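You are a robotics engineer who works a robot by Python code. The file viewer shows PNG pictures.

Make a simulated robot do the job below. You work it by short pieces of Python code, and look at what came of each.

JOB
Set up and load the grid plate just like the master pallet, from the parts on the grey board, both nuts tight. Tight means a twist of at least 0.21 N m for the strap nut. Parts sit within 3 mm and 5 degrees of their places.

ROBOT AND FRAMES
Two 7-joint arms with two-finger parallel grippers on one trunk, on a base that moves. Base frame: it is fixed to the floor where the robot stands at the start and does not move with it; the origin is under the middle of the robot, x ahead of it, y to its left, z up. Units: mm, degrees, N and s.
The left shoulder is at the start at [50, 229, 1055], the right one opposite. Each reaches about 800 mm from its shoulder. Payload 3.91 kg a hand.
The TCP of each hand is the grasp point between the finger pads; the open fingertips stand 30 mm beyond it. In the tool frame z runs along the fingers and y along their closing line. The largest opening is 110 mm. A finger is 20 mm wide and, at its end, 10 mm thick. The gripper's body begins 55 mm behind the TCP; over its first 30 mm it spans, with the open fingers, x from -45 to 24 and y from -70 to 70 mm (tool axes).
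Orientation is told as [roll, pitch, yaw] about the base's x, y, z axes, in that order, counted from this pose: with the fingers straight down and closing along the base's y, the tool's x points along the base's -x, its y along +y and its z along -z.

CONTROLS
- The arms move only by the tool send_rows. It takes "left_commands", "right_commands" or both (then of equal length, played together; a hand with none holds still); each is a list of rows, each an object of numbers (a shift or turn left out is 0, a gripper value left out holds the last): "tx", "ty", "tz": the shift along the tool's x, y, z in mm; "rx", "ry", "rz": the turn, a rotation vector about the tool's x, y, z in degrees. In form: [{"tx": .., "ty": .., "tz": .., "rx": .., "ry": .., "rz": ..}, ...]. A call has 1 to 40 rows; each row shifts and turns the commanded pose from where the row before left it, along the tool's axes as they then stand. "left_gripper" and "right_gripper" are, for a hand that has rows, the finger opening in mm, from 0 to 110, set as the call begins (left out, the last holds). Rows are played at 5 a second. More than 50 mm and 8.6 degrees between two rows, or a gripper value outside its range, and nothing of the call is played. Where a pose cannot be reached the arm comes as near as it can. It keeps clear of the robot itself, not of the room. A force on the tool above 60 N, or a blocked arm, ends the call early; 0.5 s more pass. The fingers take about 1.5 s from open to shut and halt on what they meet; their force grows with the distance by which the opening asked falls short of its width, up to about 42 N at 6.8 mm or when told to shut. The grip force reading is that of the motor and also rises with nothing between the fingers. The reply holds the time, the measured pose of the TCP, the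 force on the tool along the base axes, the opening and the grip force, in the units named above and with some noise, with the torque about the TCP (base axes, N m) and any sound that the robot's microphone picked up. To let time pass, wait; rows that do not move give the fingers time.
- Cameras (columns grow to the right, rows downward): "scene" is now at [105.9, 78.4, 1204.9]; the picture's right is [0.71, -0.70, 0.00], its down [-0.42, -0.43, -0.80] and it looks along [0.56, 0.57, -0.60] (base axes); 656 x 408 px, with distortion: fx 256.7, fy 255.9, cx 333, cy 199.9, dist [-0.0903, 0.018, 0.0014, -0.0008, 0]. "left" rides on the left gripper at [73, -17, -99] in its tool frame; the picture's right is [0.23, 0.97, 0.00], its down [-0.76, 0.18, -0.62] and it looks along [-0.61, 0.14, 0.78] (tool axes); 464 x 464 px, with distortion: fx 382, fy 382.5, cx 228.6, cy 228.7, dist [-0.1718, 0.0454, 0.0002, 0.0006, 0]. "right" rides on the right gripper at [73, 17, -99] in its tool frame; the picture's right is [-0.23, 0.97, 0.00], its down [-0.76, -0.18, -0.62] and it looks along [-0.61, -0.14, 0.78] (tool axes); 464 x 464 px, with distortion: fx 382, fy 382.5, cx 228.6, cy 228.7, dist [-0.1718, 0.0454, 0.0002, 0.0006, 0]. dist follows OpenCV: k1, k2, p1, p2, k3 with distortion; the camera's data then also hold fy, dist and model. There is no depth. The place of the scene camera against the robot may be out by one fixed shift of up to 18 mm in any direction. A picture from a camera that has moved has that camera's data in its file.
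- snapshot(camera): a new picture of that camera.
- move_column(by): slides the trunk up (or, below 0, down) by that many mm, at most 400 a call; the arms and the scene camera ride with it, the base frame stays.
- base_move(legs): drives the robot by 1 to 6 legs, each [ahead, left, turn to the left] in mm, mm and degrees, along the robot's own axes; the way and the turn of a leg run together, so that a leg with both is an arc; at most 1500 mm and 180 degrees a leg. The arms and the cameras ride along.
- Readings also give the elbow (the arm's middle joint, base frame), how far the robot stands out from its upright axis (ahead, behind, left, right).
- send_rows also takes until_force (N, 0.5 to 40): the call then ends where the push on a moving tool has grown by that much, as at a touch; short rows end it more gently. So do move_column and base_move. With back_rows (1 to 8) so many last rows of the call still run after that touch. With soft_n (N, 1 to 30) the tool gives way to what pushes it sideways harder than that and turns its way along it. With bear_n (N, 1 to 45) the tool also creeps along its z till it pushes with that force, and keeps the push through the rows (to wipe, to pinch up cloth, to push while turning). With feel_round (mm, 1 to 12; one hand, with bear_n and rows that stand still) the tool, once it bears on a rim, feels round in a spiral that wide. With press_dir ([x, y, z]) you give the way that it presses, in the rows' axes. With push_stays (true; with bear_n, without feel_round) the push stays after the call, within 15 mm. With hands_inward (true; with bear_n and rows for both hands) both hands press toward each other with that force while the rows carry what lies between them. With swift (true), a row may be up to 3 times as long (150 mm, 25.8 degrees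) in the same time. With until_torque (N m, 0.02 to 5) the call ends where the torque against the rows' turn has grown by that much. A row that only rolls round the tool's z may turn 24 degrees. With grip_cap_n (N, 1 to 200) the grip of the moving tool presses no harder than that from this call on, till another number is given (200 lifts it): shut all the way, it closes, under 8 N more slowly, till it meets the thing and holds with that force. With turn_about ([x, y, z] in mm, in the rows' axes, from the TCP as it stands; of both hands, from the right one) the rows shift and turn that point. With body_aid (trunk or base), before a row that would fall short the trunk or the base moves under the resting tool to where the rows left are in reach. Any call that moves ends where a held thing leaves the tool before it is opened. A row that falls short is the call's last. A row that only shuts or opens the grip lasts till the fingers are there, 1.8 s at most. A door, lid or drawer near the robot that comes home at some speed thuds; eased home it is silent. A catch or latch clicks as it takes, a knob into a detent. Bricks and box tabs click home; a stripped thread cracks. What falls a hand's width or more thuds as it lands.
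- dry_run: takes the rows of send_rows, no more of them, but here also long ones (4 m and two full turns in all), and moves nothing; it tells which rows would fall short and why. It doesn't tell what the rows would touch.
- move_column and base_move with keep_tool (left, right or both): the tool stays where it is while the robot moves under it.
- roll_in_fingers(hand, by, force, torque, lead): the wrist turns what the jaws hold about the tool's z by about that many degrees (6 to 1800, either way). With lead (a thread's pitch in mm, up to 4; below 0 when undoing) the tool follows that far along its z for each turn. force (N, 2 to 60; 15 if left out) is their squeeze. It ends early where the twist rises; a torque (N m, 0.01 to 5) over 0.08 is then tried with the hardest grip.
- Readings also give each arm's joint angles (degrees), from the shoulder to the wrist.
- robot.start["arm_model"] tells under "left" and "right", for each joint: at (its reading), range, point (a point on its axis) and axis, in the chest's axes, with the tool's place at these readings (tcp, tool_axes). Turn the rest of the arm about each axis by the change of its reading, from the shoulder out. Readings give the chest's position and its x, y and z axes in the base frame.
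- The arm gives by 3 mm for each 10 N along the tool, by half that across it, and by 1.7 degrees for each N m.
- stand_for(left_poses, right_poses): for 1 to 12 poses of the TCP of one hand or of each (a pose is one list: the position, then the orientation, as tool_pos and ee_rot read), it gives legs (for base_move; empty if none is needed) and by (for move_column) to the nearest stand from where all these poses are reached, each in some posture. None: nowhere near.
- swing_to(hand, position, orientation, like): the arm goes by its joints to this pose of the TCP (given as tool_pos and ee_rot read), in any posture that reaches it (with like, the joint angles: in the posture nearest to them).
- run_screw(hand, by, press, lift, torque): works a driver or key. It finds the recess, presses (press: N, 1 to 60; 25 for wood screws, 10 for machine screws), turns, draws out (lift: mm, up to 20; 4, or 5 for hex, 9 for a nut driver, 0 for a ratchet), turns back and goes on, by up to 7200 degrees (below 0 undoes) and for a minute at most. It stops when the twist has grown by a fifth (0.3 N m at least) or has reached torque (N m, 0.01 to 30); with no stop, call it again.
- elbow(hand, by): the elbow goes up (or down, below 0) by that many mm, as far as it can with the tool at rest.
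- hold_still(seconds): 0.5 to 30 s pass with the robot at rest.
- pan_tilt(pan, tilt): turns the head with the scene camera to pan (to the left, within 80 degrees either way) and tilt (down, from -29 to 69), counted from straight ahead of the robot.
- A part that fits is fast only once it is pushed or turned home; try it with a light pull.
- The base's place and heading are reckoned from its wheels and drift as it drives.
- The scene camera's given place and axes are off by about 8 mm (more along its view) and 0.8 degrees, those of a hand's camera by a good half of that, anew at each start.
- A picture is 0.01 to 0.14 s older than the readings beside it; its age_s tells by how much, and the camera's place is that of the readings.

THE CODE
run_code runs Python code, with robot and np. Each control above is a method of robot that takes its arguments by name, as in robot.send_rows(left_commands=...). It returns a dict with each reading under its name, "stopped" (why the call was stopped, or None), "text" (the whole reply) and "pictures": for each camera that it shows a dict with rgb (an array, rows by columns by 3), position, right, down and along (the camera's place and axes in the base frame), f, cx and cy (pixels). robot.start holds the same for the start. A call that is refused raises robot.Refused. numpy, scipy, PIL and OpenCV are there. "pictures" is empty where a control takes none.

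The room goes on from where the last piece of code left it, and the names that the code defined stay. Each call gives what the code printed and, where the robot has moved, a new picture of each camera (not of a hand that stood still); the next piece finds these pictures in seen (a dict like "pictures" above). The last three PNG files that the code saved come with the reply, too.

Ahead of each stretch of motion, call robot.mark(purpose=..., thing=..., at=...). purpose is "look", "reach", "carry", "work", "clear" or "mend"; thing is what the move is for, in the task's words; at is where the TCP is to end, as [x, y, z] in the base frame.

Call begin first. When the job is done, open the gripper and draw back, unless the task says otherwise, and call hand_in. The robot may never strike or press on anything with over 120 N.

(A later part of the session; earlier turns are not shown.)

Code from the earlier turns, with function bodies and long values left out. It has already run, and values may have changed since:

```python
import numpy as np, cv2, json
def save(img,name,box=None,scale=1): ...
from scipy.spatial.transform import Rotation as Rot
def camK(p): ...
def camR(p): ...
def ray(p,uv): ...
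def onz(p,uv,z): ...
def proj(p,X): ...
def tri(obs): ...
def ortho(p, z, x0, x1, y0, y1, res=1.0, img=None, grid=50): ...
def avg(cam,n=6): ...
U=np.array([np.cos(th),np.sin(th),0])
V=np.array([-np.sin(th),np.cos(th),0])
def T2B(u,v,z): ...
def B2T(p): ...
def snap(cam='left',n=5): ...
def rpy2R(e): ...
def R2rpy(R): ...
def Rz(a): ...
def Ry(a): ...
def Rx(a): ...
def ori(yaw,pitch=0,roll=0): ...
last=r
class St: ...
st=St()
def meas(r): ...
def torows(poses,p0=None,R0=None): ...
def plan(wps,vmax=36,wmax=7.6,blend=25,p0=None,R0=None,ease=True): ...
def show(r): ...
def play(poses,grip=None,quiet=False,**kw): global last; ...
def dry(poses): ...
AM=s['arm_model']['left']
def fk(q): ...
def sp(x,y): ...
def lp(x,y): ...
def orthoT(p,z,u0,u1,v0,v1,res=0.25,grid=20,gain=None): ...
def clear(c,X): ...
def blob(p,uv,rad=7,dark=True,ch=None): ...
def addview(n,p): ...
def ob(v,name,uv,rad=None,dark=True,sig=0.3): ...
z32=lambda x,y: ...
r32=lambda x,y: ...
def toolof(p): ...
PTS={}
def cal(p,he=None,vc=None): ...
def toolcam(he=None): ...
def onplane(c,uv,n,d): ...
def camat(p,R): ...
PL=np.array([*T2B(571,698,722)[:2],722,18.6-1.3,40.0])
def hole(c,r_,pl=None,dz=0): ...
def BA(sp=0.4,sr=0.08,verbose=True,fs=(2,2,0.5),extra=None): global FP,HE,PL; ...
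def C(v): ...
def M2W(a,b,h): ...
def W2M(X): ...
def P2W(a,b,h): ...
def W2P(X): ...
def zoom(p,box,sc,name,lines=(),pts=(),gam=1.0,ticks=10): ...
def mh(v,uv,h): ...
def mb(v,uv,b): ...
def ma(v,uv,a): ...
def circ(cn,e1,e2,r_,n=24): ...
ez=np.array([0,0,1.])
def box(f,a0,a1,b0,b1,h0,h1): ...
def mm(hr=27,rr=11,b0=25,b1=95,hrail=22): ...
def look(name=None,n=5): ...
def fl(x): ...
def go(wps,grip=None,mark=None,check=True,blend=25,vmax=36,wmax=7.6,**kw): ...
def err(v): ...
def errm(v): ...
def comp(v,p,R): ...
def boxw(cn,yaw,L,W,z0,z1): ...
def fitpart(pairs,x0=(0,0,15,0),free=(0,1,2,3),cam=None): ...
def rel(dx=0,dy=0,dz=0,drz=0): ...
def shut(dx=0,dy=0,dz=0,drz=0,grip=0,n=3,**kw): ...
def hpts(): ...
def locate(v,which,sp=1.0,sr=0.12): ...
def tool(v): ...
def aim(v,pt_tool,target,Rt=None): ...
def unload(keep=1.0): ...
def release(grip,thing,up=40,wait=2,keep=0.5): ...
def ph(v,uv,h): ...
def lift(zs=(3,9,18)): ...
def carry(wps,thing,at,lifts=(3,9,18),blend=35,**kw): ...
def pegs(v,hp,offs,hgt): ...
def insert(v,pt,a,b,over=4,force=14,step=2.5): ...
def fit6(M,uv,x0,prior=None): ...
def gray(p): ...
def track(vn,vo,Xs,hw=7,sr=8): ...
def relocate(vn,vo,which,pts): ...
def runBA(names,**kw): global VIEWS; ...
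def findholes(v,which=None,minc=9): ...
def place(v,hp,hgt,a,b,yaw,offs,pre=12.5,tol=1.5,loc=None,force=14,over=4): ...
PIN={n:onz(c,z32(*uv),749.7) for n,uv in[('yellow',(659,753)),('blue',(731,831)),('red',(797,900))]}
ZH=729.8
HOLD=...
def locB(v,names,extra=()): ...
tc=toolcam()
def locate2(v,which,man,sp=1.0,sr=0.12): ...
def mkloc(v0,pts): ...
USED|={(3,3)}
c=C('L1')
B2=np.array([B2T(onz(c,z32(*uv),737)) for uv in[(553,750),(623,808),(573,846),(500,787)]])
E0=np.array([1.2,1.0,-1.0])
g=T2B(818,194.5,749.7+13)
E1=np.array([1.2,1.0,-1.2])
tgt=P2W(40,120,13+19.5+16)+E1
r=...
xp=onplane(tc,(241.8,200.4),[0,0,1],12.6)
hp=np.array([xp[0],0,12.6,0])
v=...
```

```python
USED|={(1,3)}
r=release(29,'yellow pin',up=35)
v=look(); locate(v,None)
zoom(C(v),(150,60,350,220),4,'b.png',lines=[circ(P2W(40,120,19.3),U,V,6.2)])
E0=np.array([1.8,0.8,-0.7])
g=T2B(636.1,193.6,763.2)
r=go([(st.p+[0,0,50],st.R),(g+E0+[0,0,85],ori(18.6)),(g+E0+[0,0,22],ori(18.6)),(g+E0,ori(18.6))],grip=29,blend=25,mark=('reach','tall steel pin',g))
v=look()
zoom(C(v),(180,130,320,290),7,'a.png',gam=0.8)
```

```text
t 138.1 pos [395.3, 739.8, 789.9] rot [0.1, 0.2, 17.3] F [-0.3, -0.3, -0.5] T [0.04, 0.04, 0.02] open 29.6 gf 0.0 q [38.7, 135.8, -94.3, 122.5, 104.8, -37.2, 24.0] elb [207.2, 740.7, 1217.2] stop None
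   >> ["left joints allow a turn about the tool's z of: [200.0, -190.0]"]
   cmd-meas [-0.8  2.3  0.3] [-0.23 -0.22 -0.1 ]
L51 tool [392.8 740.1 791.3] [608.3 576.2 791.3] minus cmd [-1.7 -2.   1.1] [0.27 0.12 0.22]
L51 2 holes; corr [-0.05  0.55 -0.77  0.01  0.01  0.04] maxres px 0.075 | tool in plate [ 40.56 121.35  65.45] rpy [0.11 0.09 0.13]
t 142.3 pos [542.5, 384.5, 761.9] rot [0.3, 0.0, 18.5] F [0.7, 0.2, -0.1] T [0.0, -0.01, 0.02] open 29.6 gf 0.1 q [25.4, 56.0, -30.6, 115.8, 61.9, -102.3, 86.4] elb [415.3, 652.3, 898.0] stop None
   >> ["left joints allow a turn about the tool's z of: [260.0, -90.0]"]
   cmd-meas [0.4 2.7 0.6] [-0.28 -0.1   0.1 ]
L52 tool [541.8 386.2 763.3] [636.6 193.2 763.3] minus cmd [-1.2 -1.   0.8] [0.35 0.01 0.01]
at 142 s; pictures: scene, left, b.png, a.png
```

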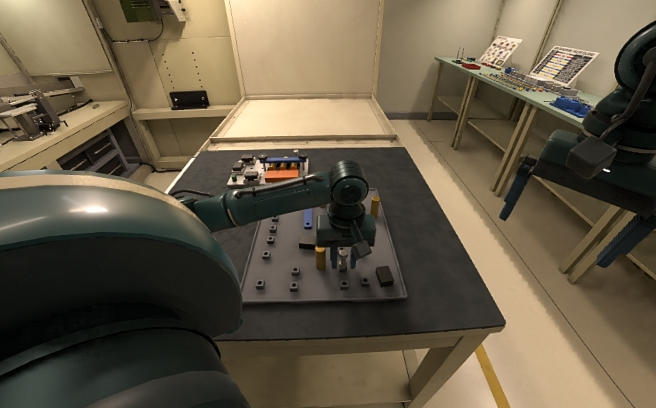

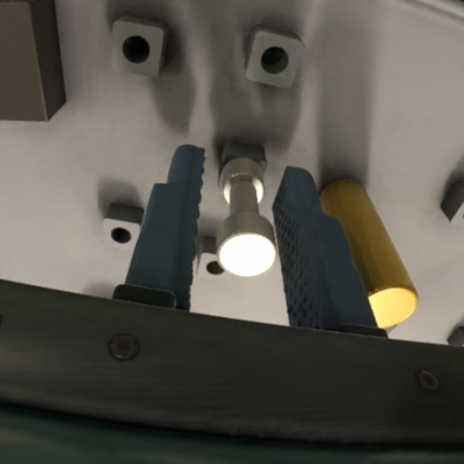

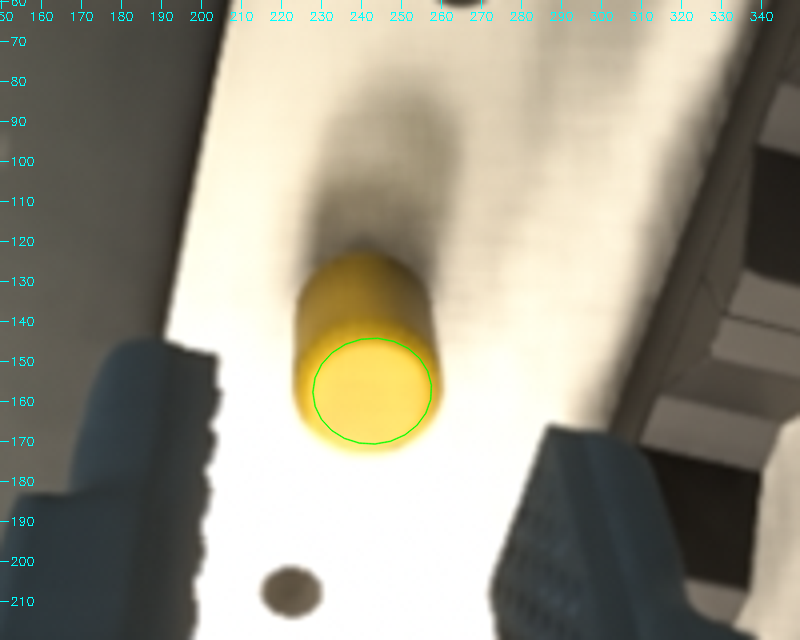

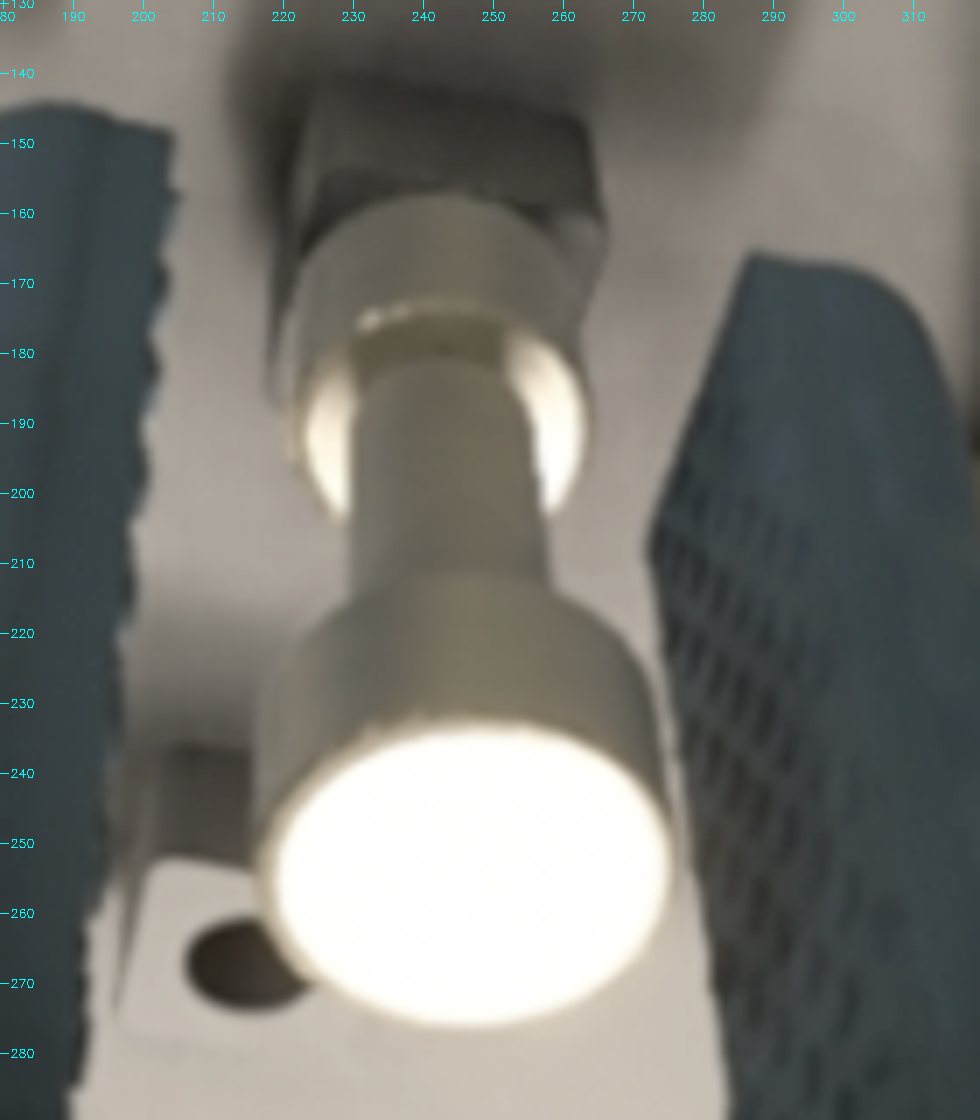

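```python
HOLD['g']=T2B(591.6,193.2,ZH)
t,R=locB('L52',['rB1','rB2','g'],[(PIN['white'],(246.7,254.3),0.8)])
zt=t[2]-776
xp=onplane(tc,(246.7,254.3),[0,0,1],zt); print(xp,onplane(tc,(243.5,156.8),[0,0,1],t[2]-ZH),[onplane(tc,uv,[0,0,1],zt) for uv in[(216,254),(276,254)]])
r=shut(dx=xp[0],dy=xp[1])
assert 13<r['left_opening']<20
E1=np.array([1.8,0.0,-0.8])
tgt=P2W(0,120,t[2]-ZH+16)+E1
r=carry([(np.r_[st.p[:2],850],st.R),(np.r_[tgt[:2],845],ori(PL[3])),(tgt,ori(PL[3]))],'tall steel pin',P2W(0,120,33),blend=22)
v=look(); locate(v,None)
zoom(C(v),(180,130,320,290),7,'a.png',gam=0.8)
```

```text
rB1 [136.52  48.89] [135.73  48.88]
rB2 [121.46 233.89] [120.48 234.97]
g [272.02  58.13] [273.89  59.65]
L52 0 holes 4 pts; corr [ 0.15 -0.04 -1.39  0.01 -0.03  0.1 ] maxres px 0.8 | tool in plate [ 77.38 504.19  36.84] rpy [ 0.32 -0.14  1.37]
[  0.56   0.84 -14.06] [ 7.89 -0.63 32.14] [array([ -1.33,  -7.9 , -14.06]), array([  2.58,   9.14, -14.06])]
t 143.4 pos [541.3, 386.0, 760.9] rot [0.3, 0.0, 18.5] F [-0.7, -0.1, 0.6] T [0.01, -0.04, -0.02] open 16.3 gf 41.8 q [25.2, 56.2, -30.4, 116.0, 62.0, -102.3, 86.4] elb [414.3, 655.9, 894.5] stop None
   >> ["left joints allow a turn about the tool's z of: [260.0, -90.0]"]
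   cmd-meas [0.8 1.8 1.6] [-0.28 -0.1   0.1 ]
t 147.2 pos [373.9, 700.2, 841.2] rot [0.1, 0.1, 17.5] F [0.3, -0.2, -1.3] T [0.02, 0.04, -0.06] open 16.3 gf 41.9 q [56.4, 146.6, -89.9, 133.8, 98.4, -57.6, 31.0] elb [120.9, 740.8, 1190.7] stop None
   >> ['left hand out of reach, approached as far as the arm can: row 16 (row 16: joint 2 at its end (1 is at the shoulder); short by 18.0 mm and 0.0 degrees)', "left joints allow a turn about the tool's z of: [200.0, -140.0]"]
   cmd-meas [-18.5  29.7 -68.7] [-0.07 -0.13 -0.17]
L53 tool [371.6 701.  844.3] [575.8 545.9 844.3] minus cmd [ 16.2 -28.8  71.8] [0.23 0.08 0.15]
L53 1 holes; corr [ 0.18 -1.06 -0.28 -0.03 -0.01  0.  ] maxres px 0.025 | tool in plate [  8.44 153.94 118.88] rpy [0.21 0.01 0.16]
at 147 s; pictures: scene, left, a.png
```

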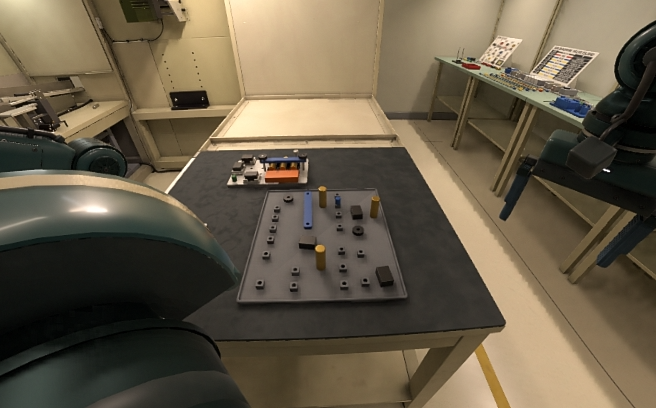

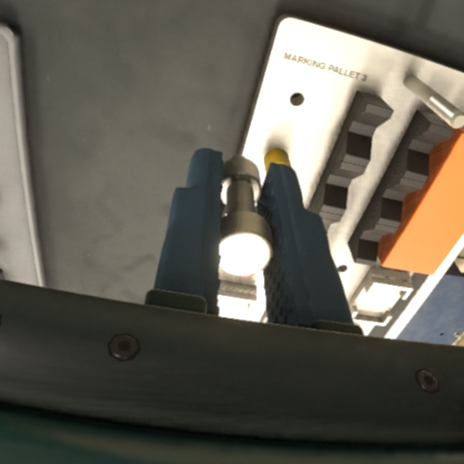

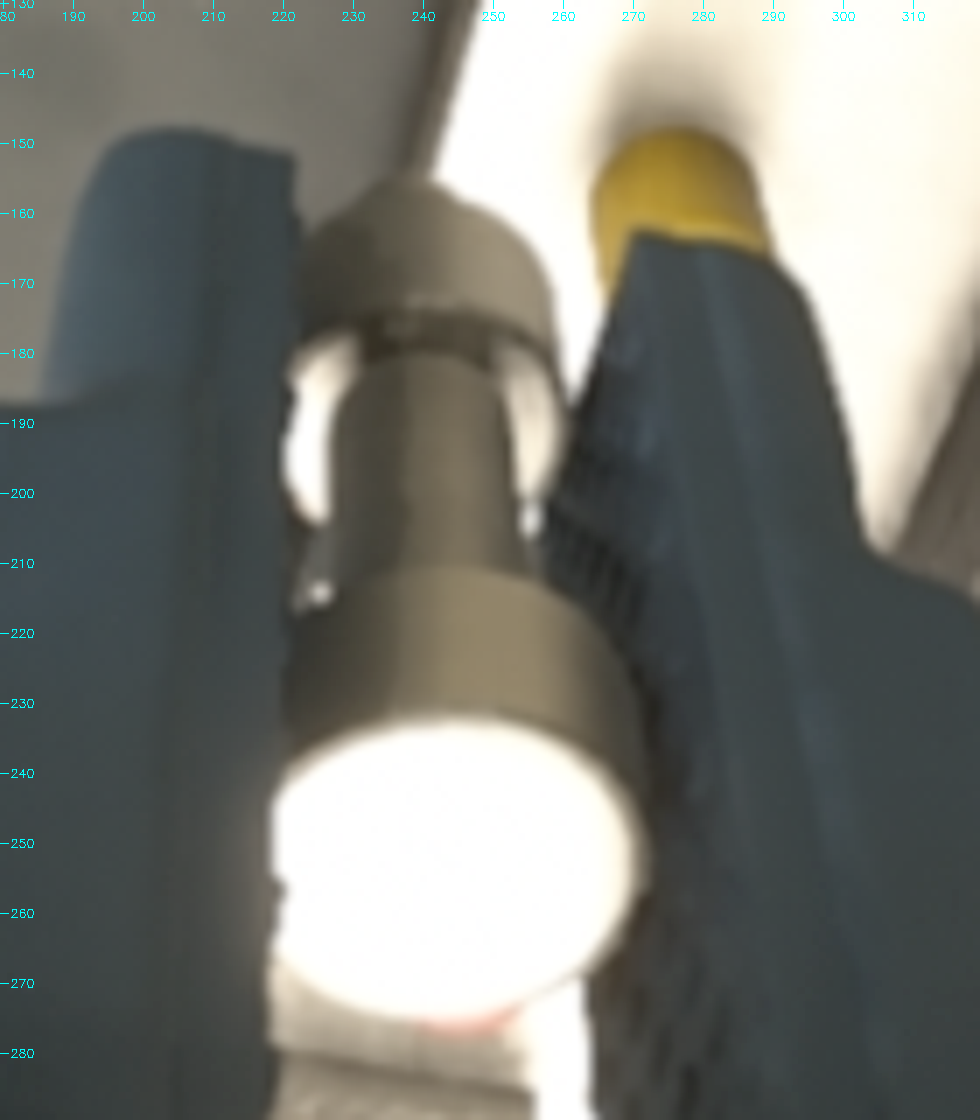

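```python
def play(poses,grip=None,quiet=False,**kw):
    global last
    for i in range(0,len(poses),40):
        ch=poses[i:i+40]
        a=dict(left_commands=torows(ch),**kw)
        if grip is not None: a['left_gripper']=float(grip)
        r=robot.send_rows(**a); last=r
        st.p,st.R=ch[-1]
        short='out of reach' in r['text']
        if not quiet or short or r['stopped']: show(r)
        if r['stopped'] or short:
            st.p,st.R=meas(r)
            if short: raise Exception('fell short')
            break
    if not quiet:
        mp,mR=meas(r); print('   cmd-meas',(st.p-mp).round(1),Rot.from_matrix(st.R@mR.T).as_rotvec(degrees=True).round(2))
    return r
robot.mark(purpose='mend',thing='tall steel pin',at=fl(meas(last)[0]))
r=robot.elbow(hand='left',by=-90); last=r; show(r)
st.p,st.R=meas(r); st.R=ori(PL[3])
P=plan([(tgt+[0,0,22],ori(PL[3]))]); print(dry(P))
```

```text
t 147.8 pos [373.8, 700.4, 841.1] rot [0.1, 0.1, 17.5] F [0.5, -0.3, -0.3] T [0.0, -0.02, 0.0] open 16.3 gf 42.0 q [62.5, 146.6, -91.0, 133.8, 95.9, -62.7, 31.8] elb [111.6, 747.0, 1168.2] stop None
   >> ['left hand out of reach, approached as far as the arm can: row 1']
every row is in reach
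at 148 s; pictures: scene
```

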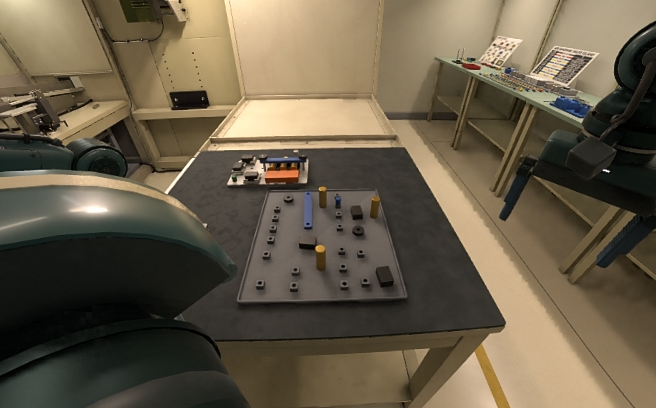

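```python
robot.mark(purpose='carry',thing='tall steel pin',at=fl(P2W(0,120,33)))
r=play(plan([(tgt+[0,0,22],ori(PL[3]))],vmax=20))
v=look(); locate(v,None)
zoom(C(v),(180,70,320,290),5,'a.png',gam=0.8,pts=hpts())
```

```text
t 149.1 pos [353.8, 729.0, 795.6] rot [0.1, 0.1, 17.5] F [0.1, -0.4, -0.4] T [0.01, -0.02, 0.01] open 16.3 gf 41.9 q [62.9, 145.8, -102.9, 129.5, 90.3, -54.3, 27.2] elb [111.6, 750.5, 1162.1] stop None
   >> ["left joints allow a turn about the tool's z of: [200.0, -140.0]"]
   cmd-meas [ 1.6  0.9 -1.1] [-0.07 -0.13 -0.17]
L54 tool [352.7 729.4 797. ] [566.9 578.8 797. ] minus cmd [-2.7 -0.4  2.5] [0.25 0.09 0.13]
L54 1 holes; corr [-0.38 -0.87 -0.35 -0.01  0.01 -0.  ] maxres px 0.025 | tool in plate [ -1.62 120.86  71.51] rpy [0.25 0.02 0.13]
at 149 s; pictures: scene, left, a.png
```

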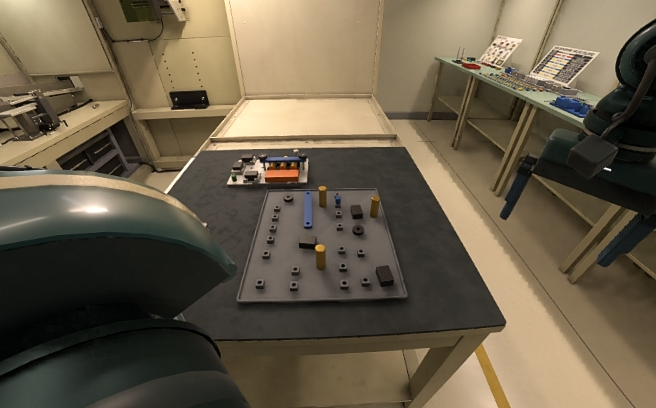

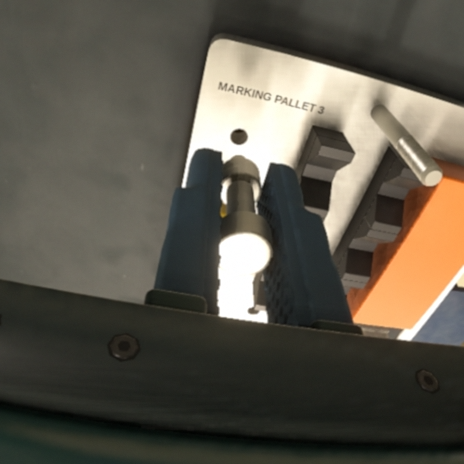

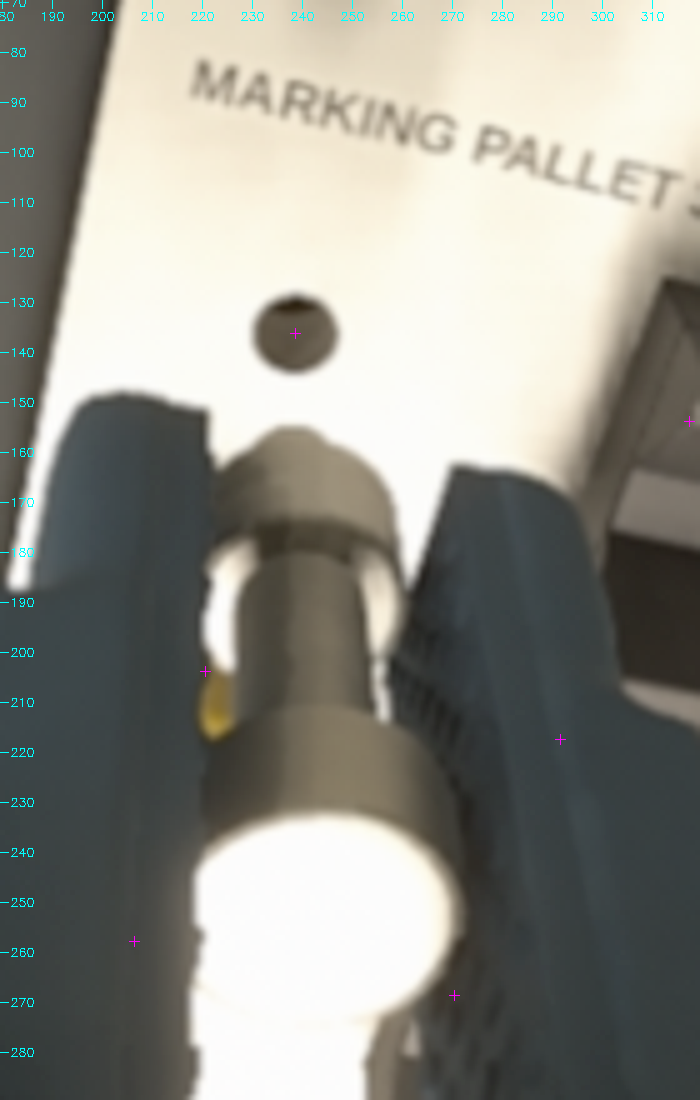

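```python
print(onplane(tc,(242.5,253.6),[0,0,1],-13.7),onplane(tc,(239,157),[0,0,1],32.4))
hp=np.array([0.3,-0.1,-13.6,0])
pts=[tuple(ph('L54',uv,0)) for uv in[(222,87),(250,95),(280,102),(321,110),(214,38)]]+[(-13.7,88,22),(-13.7,72,22),(-28,60,0),(0,120,0)]
v,pg=place('L54',hp,46,0,120,PL[3],[(0,0)],loc=mkloc('L54',pts[:-1]))
```

```text
[  0.25  -0.34 -13.7 ] [ 7.3  -2.22 32.4 ]
pegs [ -1.94 120.82  39.11]
L55 tool [352.7 729.1 769.4] [566.8 578.5 769.4] minus cmd [-4.3 -2.2  1.5] [0.36 0.19 0.23]
L55 0 holes 7 pts; corr [-0.03  0.65  0.67  0.02  0.01 -0.01] maxres px 0.1 | tool in plate [ -0.93 119.82  44.95] rpy [0.18 0.06 0.1 ]
pegs [ -1.26 119.82  12.55]
t 151.3 pos [354.4, 730.0, 758.0] rot [0.3, 0.2, 17.4] F [-4.5, -0.4, 9.5] T [0.03, 0.1, 0.05] open 16.3 gf 41.7 q [60.8, 139.0, -109.9, 126.3, 85.5, -45.9, 31.3] elb [145.8, 762.8, 1160.8] stop None
   >> ["left joints allow a turn about the tool's z of: [200.0, -140.0]"]
   cmd-meas [ 3.8  1.6 -6.7] [-0.46 -0.38 -0.2 ]
L56 tool [353.4 731.  757.5] [568.1 580.1 757.5] minus cmd [-4.8 -0.5  6.2] [0.43 0.26 0.33]
L56 0 holes 7 pts; corr [ 0.04 -0.42  0.87  0.03  0.01  0.02] maxres px 0.3 | tool in plate [  0.09 119.22  33.22] rpy [0.27 0.1  0.23]
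pegs [ -0.26 119.17   0.82]
at 151 s; pictures: scene, left
```

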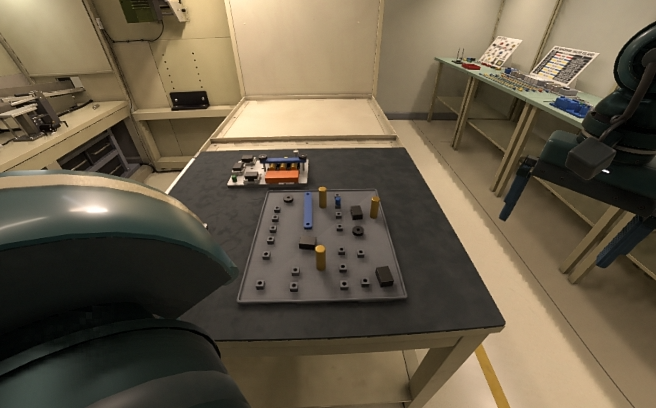

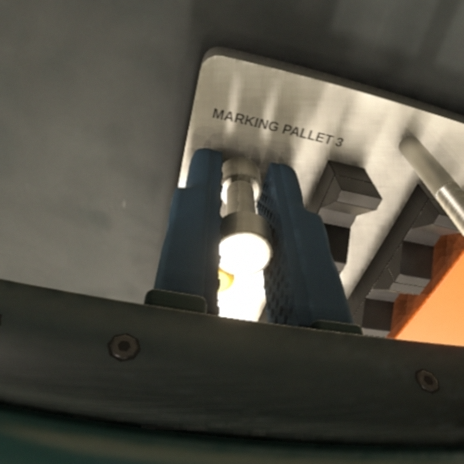

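```python
AX=np.array(AM['axis']); AX/=np.linalg.norm(AX,axis=1,keepdims=True); PT=np.array(AM['point']); AT=np.array(AM['at']); RG=np.array(AM['range'])
CP=np.array([58.0,299.5,1055.]); CRm=np.array(last['chest axes']).T
def rodr(a,t):
    K=np.array([[0,-a[2],a[1]],[a[2],0,-a[0]],[-a[1],a[0],0]]); return np.eye(3)+np.sin(t)*K+(1-np.cos(t))*K@K
def fk2(q,dz=0):
    Rm=CRm.copy(); t=CP+[0,0,dz]; pts=[]; axs=[]
    for i in range(7):
        pts.append(Rm@PT[i]+t); axs.append(Rm@AX[i]); Ri=rodr(AX[i],np.radians(q[i]-AT[i])); t=Rm@(PT[i]-Ri@PT[i])+t; Rm=Rm@Ri
    return Rm@np.array(AM['tcp'])+t, Rm@np.array(AM['tool_axes']).T, np.array(pts), np.array(axs)
def ik(p,R,q0,dz=0,it=60):
    q=np.array(q0,float)
    for k in range(it):
        t,M,pts,axs=fk2(q,dz); e=np.r_[p-t,300*Rot.from_matrix(R@M.T).as_rotvec()]
        if np.linalg.norm(e)<0.2: return q,True
        J=np.r_[np.cross(axs,t-pts).T,300*axs.T]
        dq=np.degrees(J.T@np.linalg.solve(J@J.T+25*np.eye(6),e)); dq*=min(1,20/np.abs(dq).max())
        q=np.clip(q+dq,RG[:,0],RG[:,1])
    return q,False
rng=np.random.default_rng(0)
def sols(p,R,dz=0,n=60):
    out=[]
    for i in range(n):
        q,ok=ik(p,R,rng.uniform(RG[:,0],RG[:,1]),dz)
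        if ok: out.append((np.minimum(q-RG[:,0],RG[:,1]-q).min(),q,B2T(fk2(q,dz)[2][3])))
    return sorted(out,key=lambda o:-o[0])
print(fk2(last['left_joint angles'])[0],last['left_tool_pos'],last['chest position'])
ea_=np.array([np.cos(np.radians(PL[3])),np.sin(np.radians(PL[3])),0]); eb_=np.array([ea_[1],-ea_[0],0])
def Rplace(s_,lean=45):
    z=-s_*np.sin(np.radians(lean))*eb_-np.cos(np.radians(lean))*ez; x=-s_*np.cos(np.radians(lean))*eb_+np.sin(np.radians(lean))*ez
    return np.c_[x,np.cross(z,x),z]
for dz in(0,80):
  for s_ in(1,-1):
    for a in(4,76):
        R=Rplace(s_); p=P2W(a,58,26)-26*R[:,2]; S_=sols(p,R,dz,40)
        print(dz,s_,a,len(S_),[(round(m),q.round().astype(int).tolist(),e.round().astype(int).tolist()) for m,q,e in S_[:3]])
```

```text
[355.26 729.95 756.55] [354.4, 730.0, 758.0] [57.7, 299.6, 1054.7]
0 1 4 26 [(12, [81, 8, 123, 132, 134, 30, -21], [600, 204, 998]), (12, [132, 44, 129, 132, -130, 35, -151], [632, 412, 1188]), (12, [84, 129, -124, 132, -140, 98, 150], [413, 688, 1064])]
0 1 76 23 [(25, [75, 5, 113, 119, 107, 34, 10], [587, 198, 969]), (25, [71, 4, 111, 119, 107, 39, 13], [577, 197, 949]), (25, [54, 114, -100, 119, 56, -85, -25], [505, 647, 1118])]
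0 -1 4 23 [(23, [141, 76, 86, 81, -122, -92, -9], [600, 566, 1099]), (19, [125, 76, 97, 81, -118, -96, -11], [610, 556, 1085]), (14, [50, 124, -133, 81, 8, 72, -158], [461, 660, 1147])]
0 -1 76 27 [(27, [-16, 104, -101, 69, -131, -88, 8], [586, 582, 1109]), (23, [-33, 103, -90, 69, -125, -92, 6], [598, 569, 1100]), (20, [72, 124, -127, 69, -14, 77, -136], [444, 678, 1093])]
80 1 4 31 [(23, [-39, 110, -46, 121, 51, -57, 14], [617, 535, 1197]), (23, [-6, 104, -71, 121, 49, -66, 6], [586, 582, 1189]), (20, [62, 0, 127, 121, 133, 33, 1], [546, 198, 979])]
80 1 76 25 [(34, [46, 101, -106, 110, 53, -75, -15], [556, 617, 1161]), (21, [71, 104, -126, 110, 50, -80, -19], [536, 634, 1144]), (17, [-10, 4, 59, 110, 147, 96, 71], [354, 443, 830])]
80 -1 4 17 [(31, [-26, 93, -97, 71, -126, -84, -4], [578, 597, 1132]), (31, [-31, 93, -92, 71, -125, -84, -4], [579, 596, 1131]), (30, [121, 87, 114, 71, -123, -85, -5], [583, 592, 1127])]
80 -1 76 18 [(31, [-11, 91, -102, 57, -132, -84, 10], [577, 599, 1123]), (31, [-12, 91, -101, 57, -132, -84, 10], [577, 599, 1123]), (30, [-36, 91, -78, 57, -131, -85, 10], [578, 597, 1122])]
at 151 s; pictures: none, as the robot has not moved
```

```python
USED|={(0,3)}
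robot.mark(purpose='clear',thing='tall steel pin',at=fl(meas(last)[0]+[0,0,80]))
unload(1.0)
r=play([(st.p,st.R)]*2,grip=36)
r=robot.move_column(by=80); last=r; show(r); print(r['chest position'])
st.p=st.p+[0,0,80]
v=look(); locate2(v,'auto',[(W2P(X),uv,0.4) for X,uv,_ in track(v,'L54',[P2W(*q) for q in pts[:-1]])])
zoom(C(v),(150,60,400,260),4,'b.png',lines=[circ(P2W(0,120,45.3),U,V,8.5),circ(P2W(40,120,19.3),U,V,6.2)],gam=1.3)
c=C('L5'); B3=np.array([B2T(onz(c,z32(*uv),737)) for uv in[(333,128),(493,135),(494,357),(345,349)]]); print(B3)
c=C('L47'); print([B2T(onz(c,uv,737)) for uv in[(62,117),(139,122),(140,214),(73,209)]])
print([B2T(PTS[k]) for k in('bk1a','bk1b','bk1c','bk1d')])
```

```text
t 152.7 pos [356.2, 730.5, 758.1] rot [0.1, -0.1, 17.4] F [-0.8, -0.2, -0.1] T [0.01, 0.02, 0.0] open 35.6 gf 0.0 q [60.7, 139.4, -109.6, 126.7, 85.3, -45.7, 31.4] elb [142.6, 759.6, 1159.7] stop None
   >> ["left joints allow a turn about the tool's z of: [200.0, -140.0]"]
   cmd-meas [ 2.   1.1 -1.1] [-0.36 -0.03 -0.2 ]
t 154.3 pos [356.4, 730.4, 837.6] rot [0.1, -0.2, 17.5] F [0.4, 0.2, 0.7] T [0.0, -0.04, -0.01] open 35.6 gf 0.1 q [60.7, 139.6, -109.3, 126.8, 85.5, -45.9, 31.3] elb [143.2, 761.9, 1236.8] stop None
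[58.1, 299.4, 1133.6]
L57 tool [355.3 729.9 837.9] [569.5 578.5 837.9] minus cmd [-2.9 -1.6  0.9] [ 0.48 -0.01  0.34]
L57 3 holes 7 pts; corr [-0.46  0.22  1.03  0.01  0.04  0.02] maxres px 0.3 | tool in plate [  1.23 120.09 113.8 ] rpy [ 0.23 -0.14  0.23]
[[590.47  89.92 737.  ]
 [586.72 116.24 737.  ]
 [625.09 121.43 737.  ]
 [628.91  94.59 737.  ]]
[array([806.55, 128.98, 737.  ]), array([803.34, 156.02, 737.  ]), array([842.41, 159.84, 737.  ]), array([845.83, 132.44, 737.  ])]
[array([721.88, 254.22, 737.23]), array([727.76, 291.53, 736.68]), array([703.8 , 295.73, 735.91]), array([696.57, 257.76, 737.91])]
at 154 s; pictures: scene, right, left, b.png
```

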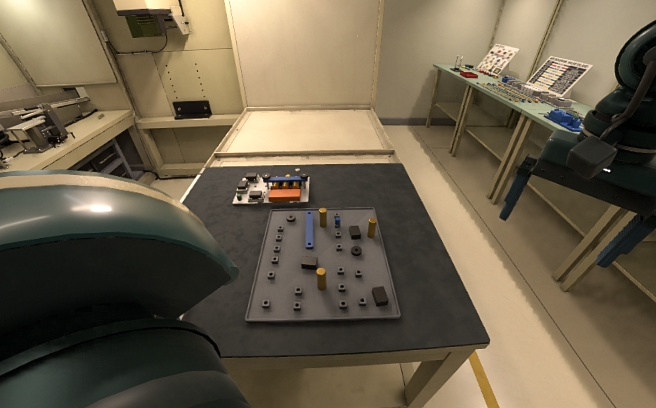

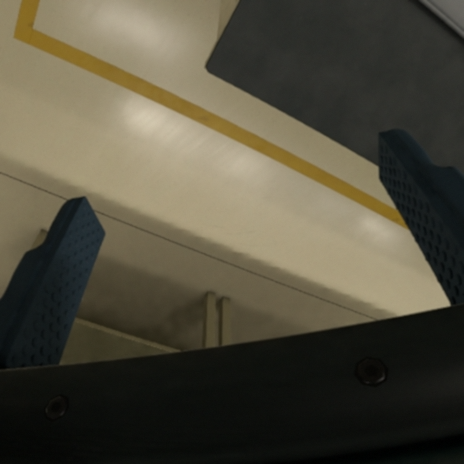

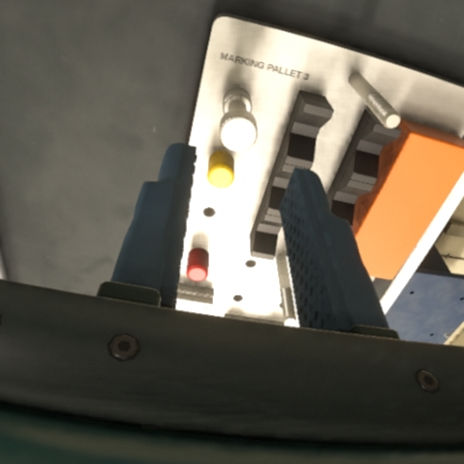

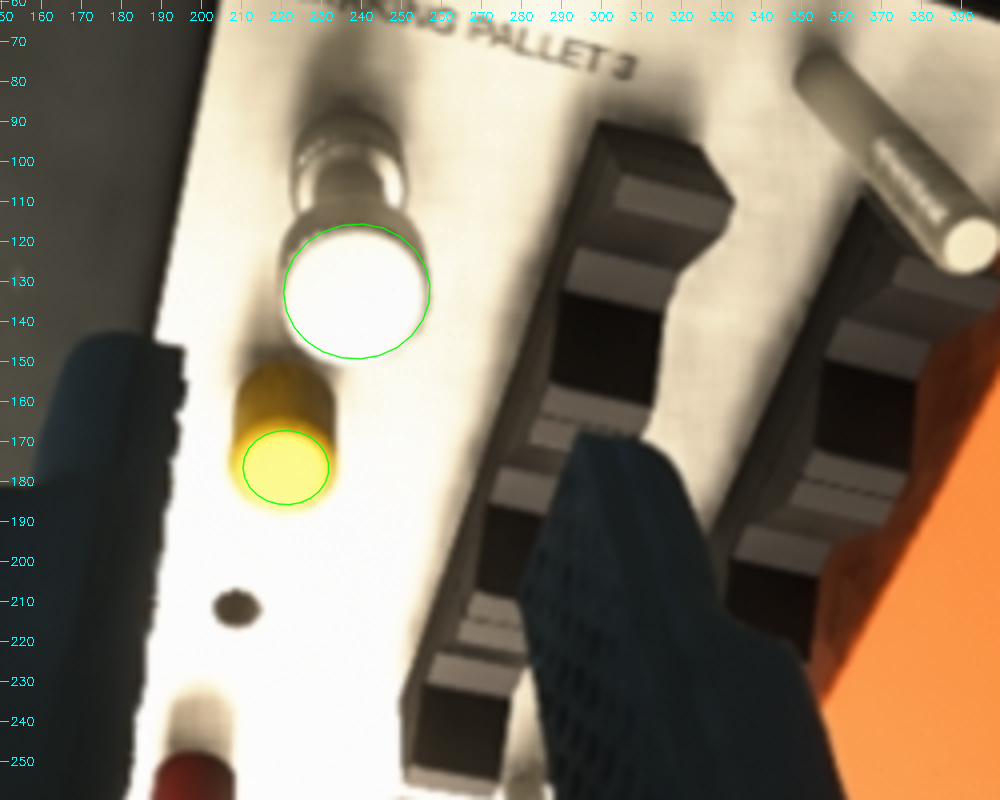

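```python
c=C('L1'); ROD={1:PTS['rod1'],2:onz(c,z32(847,850),780.8),3:onz(c,z32(433,930),780.8)}
print({k:B2T(x) for k,x in ROD.items()})
print('rod2 from L42',B2T(onz(C('L42'),(444,192),780.8)),'rod3 base L47 edge',B2T(onz(C('L47'),(24,118),718)), 'L5',B2T(onz(C('L5'),z32(345,932),718)))
E0=np.array([1.5,1.0,-0.7])
g=T2B(607.8,105.5,737+18.3); yb=18.6+7.3
r=go([(T2B(640,380,835),ori(20)),(g+E0+[0,0,80],ori(yb)),(g+E0+[0,0,22],ori(yb)),(g+E0,ori(yb))],grip=39,blend=30,mark=('reach','black block',g))
v=look()
zoom(C(v),(170,110,330,270),7,'a.png',gam=0.7)
```

```text
{1: array([644.81, 242.13, 780.82]), 2: array([865.18, 238.12, 780.8 ]), 3: array([816.69,  96.02, 780.8 ])}
rod2 from L42 [866.74 239.03 780.8 ] rod3 base L47 edge [818.9  105.71 718.  ] L5 [807.4   95.91 718.  ]
t 158.1 pos [543.1, 295.0, 754.6] rot [0.1, 0.0, 25.9] F [0.5, 0.2, -0.4] T [-0.03, -0.03, 0.0] open 39.5 gf 0.0 q [64.9, 48.9, -91.6, 100.3, 69.6, -73.3, 109.4] elb [490.6, 575.0, 1037.0] stop None
   >> ["left joints allow a turn about the tool's z of: [280.0, -60.0]"]
   cmd-meas [ 0.8 -0.1 -0. ] [-0.09 -0.04  0.  ]
L58 tool [541.4 293.4 754.8] [606.7 105.4 754.8] minus cmd [-2.5 -1.4  0.2] [0.1  0.2  0.12]
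at 158 s; pictures: scene, left, a.png
```

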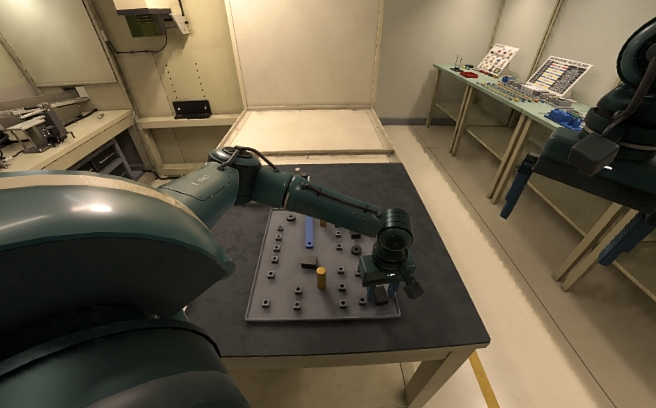

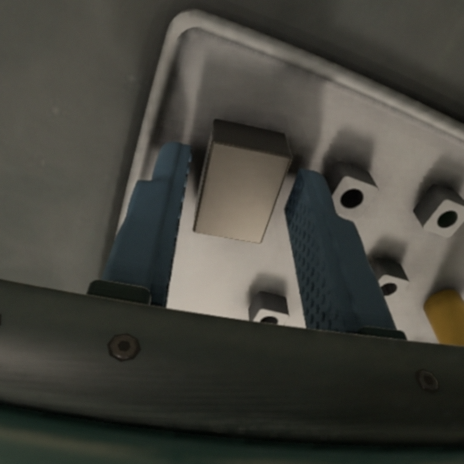

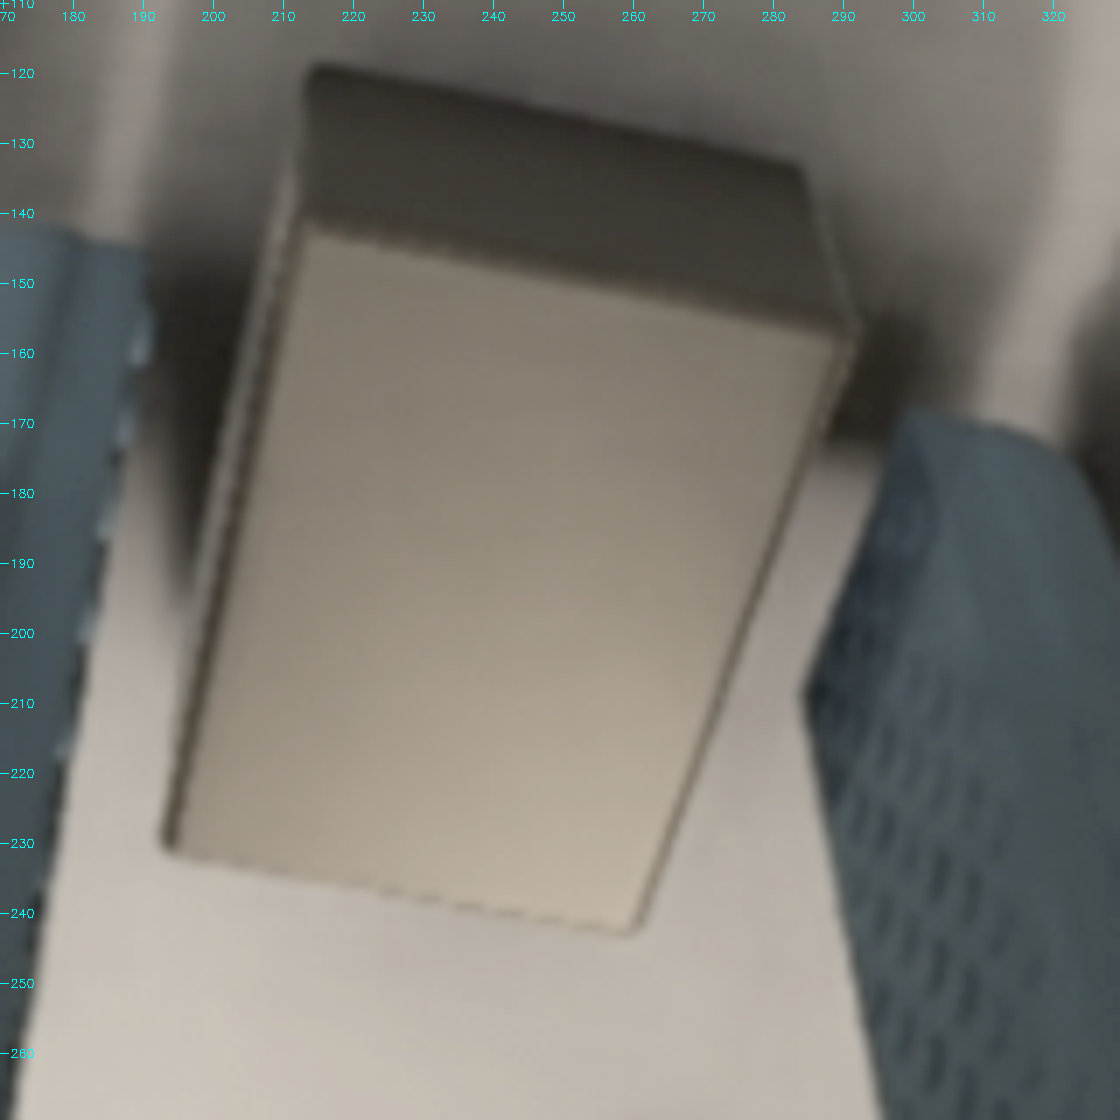

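```python
t,R=locB('L58',['rB1','g'])
bo=[(211.5,140.3),(291.5,157),(260.7,243.3),(192.5,231.5)]
for zt in(17,18,19): print(zt,[onplane(tc,uv,[0,0,1],zt)[:2] for uv in bo])
for zb in(36,37,38): print(zb,[onplane(tc,uv,[0,0,1],zb)[:2] for uv in[(213.5,118),(284.3,132.7)]])
print('pocket',[onplane(tc,uv,[0,0,1],16.52)[:2] for uv in[(217.7,114),(307,135),(271,231.5),(194.5,218)]])
```

```text
rB1 [352.01 200.81] [351.34 198.2 ]
g [446.5 220.1] [446.92 218.82]
L58 0 holes 2 pts; corr [ 0.51  0.82  0.05 -0.02 -0.01  0.  ] maxres px 0.6 | tool in plate [ 50.   591.9   29.73] rpy [0.16 0.13 8.69]
17 [array([ 18.93, -14.53]), array([19.07, 12.61]), array([-19.5 ,  12.81]), array([-19.68, -14.17])]
18 [array([ 18.46, -14.48]), array([18.61, 12.9 ]), array([-20.31,  13.11]), array([-20.48, -14.12])]
19 [array([ 18.  , -14.42]), array([18.14, 13.19]), array([-21.11,  13.4 ]), array([-21.29, -14.06])]
36 [array([ 18.95, -14.57]), array([19.29, 12.35])]
37 [array([ 18.55, -14.52]), array([18.9, 12.6])]
38 [array([ 18.14, -14.48]), array([18.5 , 12.85])]
pocket [array([ 28.33, -14.47]), array([28.05, 14.86]), array([-12.57,  14.89]), array([-12.81, -14.54])]
at 158 s; pictures: none, as the robot has not moved
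```

```python
bm=[(19.4,-13.65,0),(19.4,13.65,0),(-19.4,13.65,0),(-19.4,-13.65,0)]
x=fitpart(list(zip(bm,bo)),x0=(0,0,18,0))
r=shut(dx=x[0],dy=x[1],drz=x[3])
assert 24<r['left_opening']<29
E1=np.array([1.2,0.8,-1.0])
tgt=P2W(180,120,17.7+19+20)+E1
r=carry([(np.r_[st.p[:2],835],st.R),(np.r_[tgt[:2],835],ori(PL[3])),(tgt,ori(PL[3]))],'black block',P2W(180,120,44),lifts=(5,16),blend=25)
v=look(); locate(v,None)
zoom(C(v),(170,90,330,270),6.5,'a.png',gam=0.8,lines=box(P2W,159.55,200.45,105.3,134.7,0,14.5)[1:2])
```

```text
part [-0.76 -0.69 17.75 -0.39] res [ 0.   0.1  0.  -0.   0.2 -0.  -0.2 -0.1]
t 158.8 pos [542.4, 294.1, 754.3] rot [0.0, 0.1, 26.5] F [-0.4, -0.2, -0.4] T [-0.01, -0.01, -0.02] open 27.4 gf 41.7 q [64.9, 48.9, -91.5, 100.2, 69.6, -73.3, 109.8] elb [490.6, 575.0, 1037.0] stop None
   >> ["left joints allow a turn about the tool's z of: [280.0, -60.0]"]
   cmd-meas [2.5 0.5 0.3] [ 0.04 -0.09 -0.21]
t 163.2 pos [523.1, 784.5, 780.8] rot [0.3, -0.2, 17.7] F [0.3, -0.1, -1.2] T [0.0, -0.01, 0.01] open 27.4 gf 42.4 q [65.6, 108.6, -107.6, 88.5, 100.7, -49.7, 21.2] elb [291.7, 774.4, 1162.2] stop None
   >> ["left joints allow a turn about the tool's z of: [190.0, -150.0]"]
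   cmd-meas [ 3.5 -0.2  0. ] [-0.35  0.1  -0.37]
L59 tool [521.8 784.2 782.1] [744.6 576.8 782.1] minus cmd [-4.9 -0.1  1.3] [ 0.49 -0.15  0.48]
L59 3 holes; corr [ 0.32  0.78 -1.22 -0.02 -0.01 -0.03] maxres px 0.075 | tool in plate [177.23 117.6   55.78] rpy [ 0.4  -0.29  0.46]
at 163 s; pictures: scene, left, a.png
```

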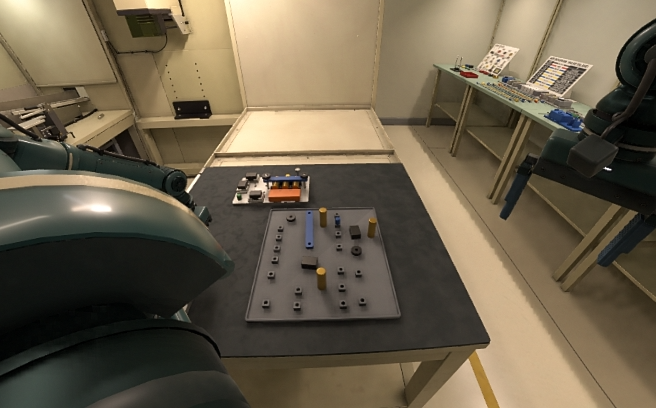

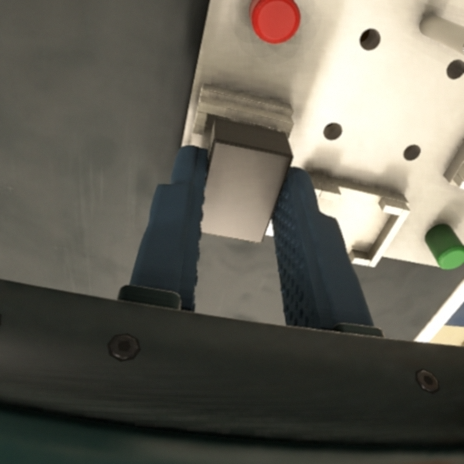

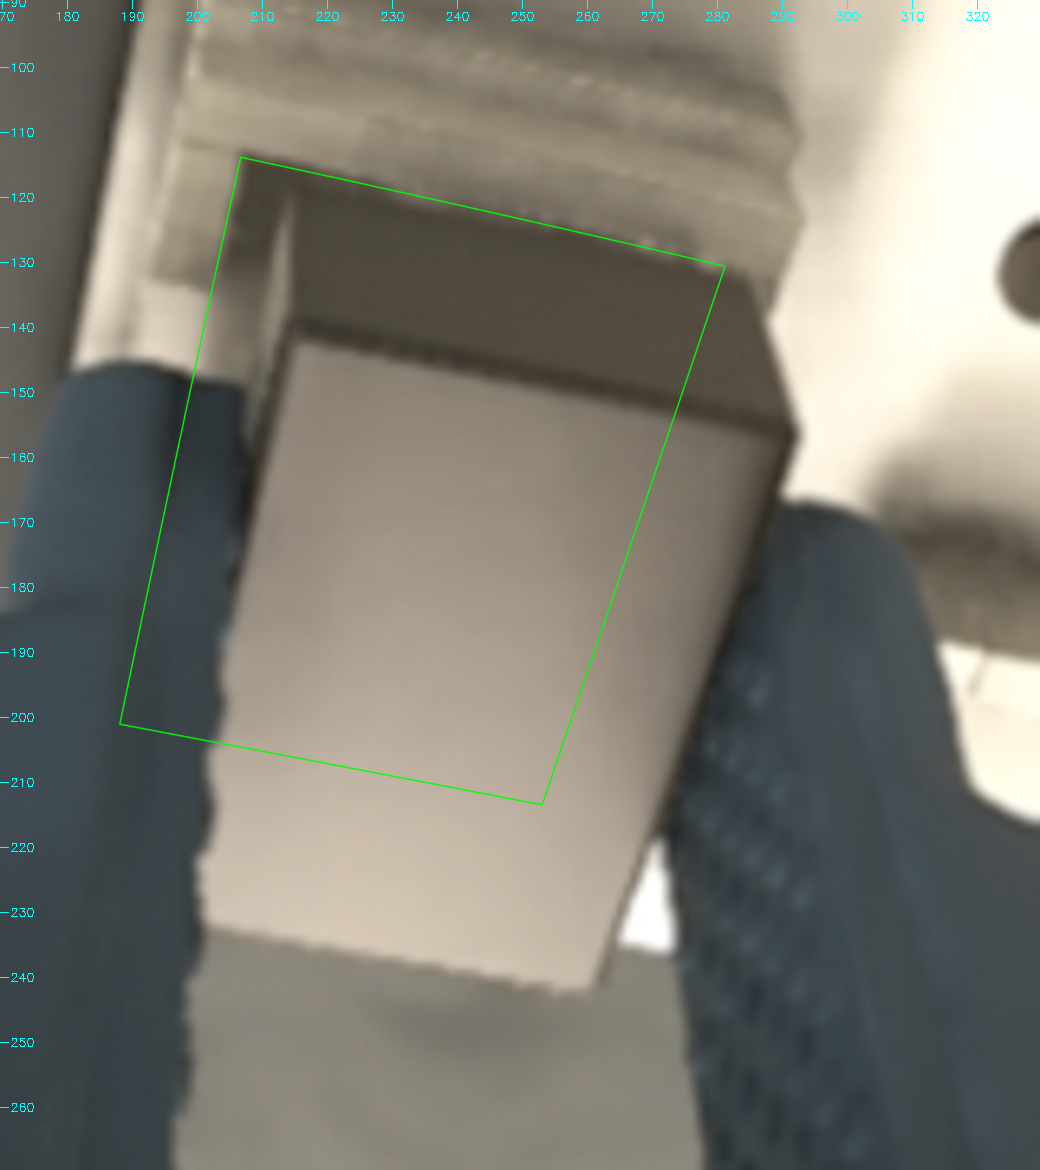

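```python
hp=fitpart(list(zip(bm[:3],[(213.3,139.5),(292.8,156.3),(261.7,242.7)])),x0=(0,0,18,0))
v,pg=place('L59',hp,19,180,120,PL[3],[(19.4,0),(-19.4,0)],pre=16.5,tol=1.3,force=7,over=-5,loc=mkloc('L59',[(120,120,19.3),(218.5,35.65,14.5),(155.65,138.5,14.5),(200,0,19.3)]))
```

```text
part [-0.52 -0.3  18.03 -0.14] res [-0.1  0.   0.1  0.1  0.  -0.1]
pegs [158.54 117.84  18.65 197.33 117.43  18.85]
L60 tool [525.7 781.7 780.3] [747.6 573.2 780.3] minus cmd [-3.7 -1.2  1.8] [0.33 0.09 0.61]
L60 3 holes 1 pts; corr [-0.64  0.92 -0.99 -0.02  0.02 -0.02] maxres px 0.2 | tool in plate [179.39 120.69  54.23] rpy [-0.08  0.3  -0.01]
pegs [160.31 121.08  17.3  199.11 120.99  17.09]
t 165.0 pos [527.8, 782.4, 778.0] rot [-0.2, 0.1, 17.3] F [-1.1, -0.6, 0.5] T [0.07, -0.04, -0.02] open 27.4 gf 41.4 q [65.8, 107.6, -107.9, 87.0, 102.2, -49.9, 19.6] elb [294.6, 776.5, 1158.1] stop stopped in row 4 (left hand): the force on the tool changed by as much as was asked; the commanded pose now lies on the row's line, as far along as the tool got
   >> ["left joints allow a turn about the tool's z of: [190.0, -150.0]", "stopped in row 4 (left hand): the force on the tool changed by as much as was asked; the commanded pose now lies on the row's line, as far along as the tool got"]
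   cmd-meas [0. 0. 0.] [0. 0. 0.]
L61 tool [526.  783.2 778.9] [748.4 574.5 778.9] minus cmd [-1.8  0.8  0.9] [ 0.13  0.   -0.07]
L61 3 holes 1 pts; corr [-0.26  1.07 -0.61 -0.01  0.01  0.02] maxres px 0.1 | tool in plate [180.56 119.33  53.18] rpy [-0.08  0.08 -0.07]
pegs [161.62 119.71  16.18 200.42 119.66  16.13]
at 165 s; pictures: scene, left
```

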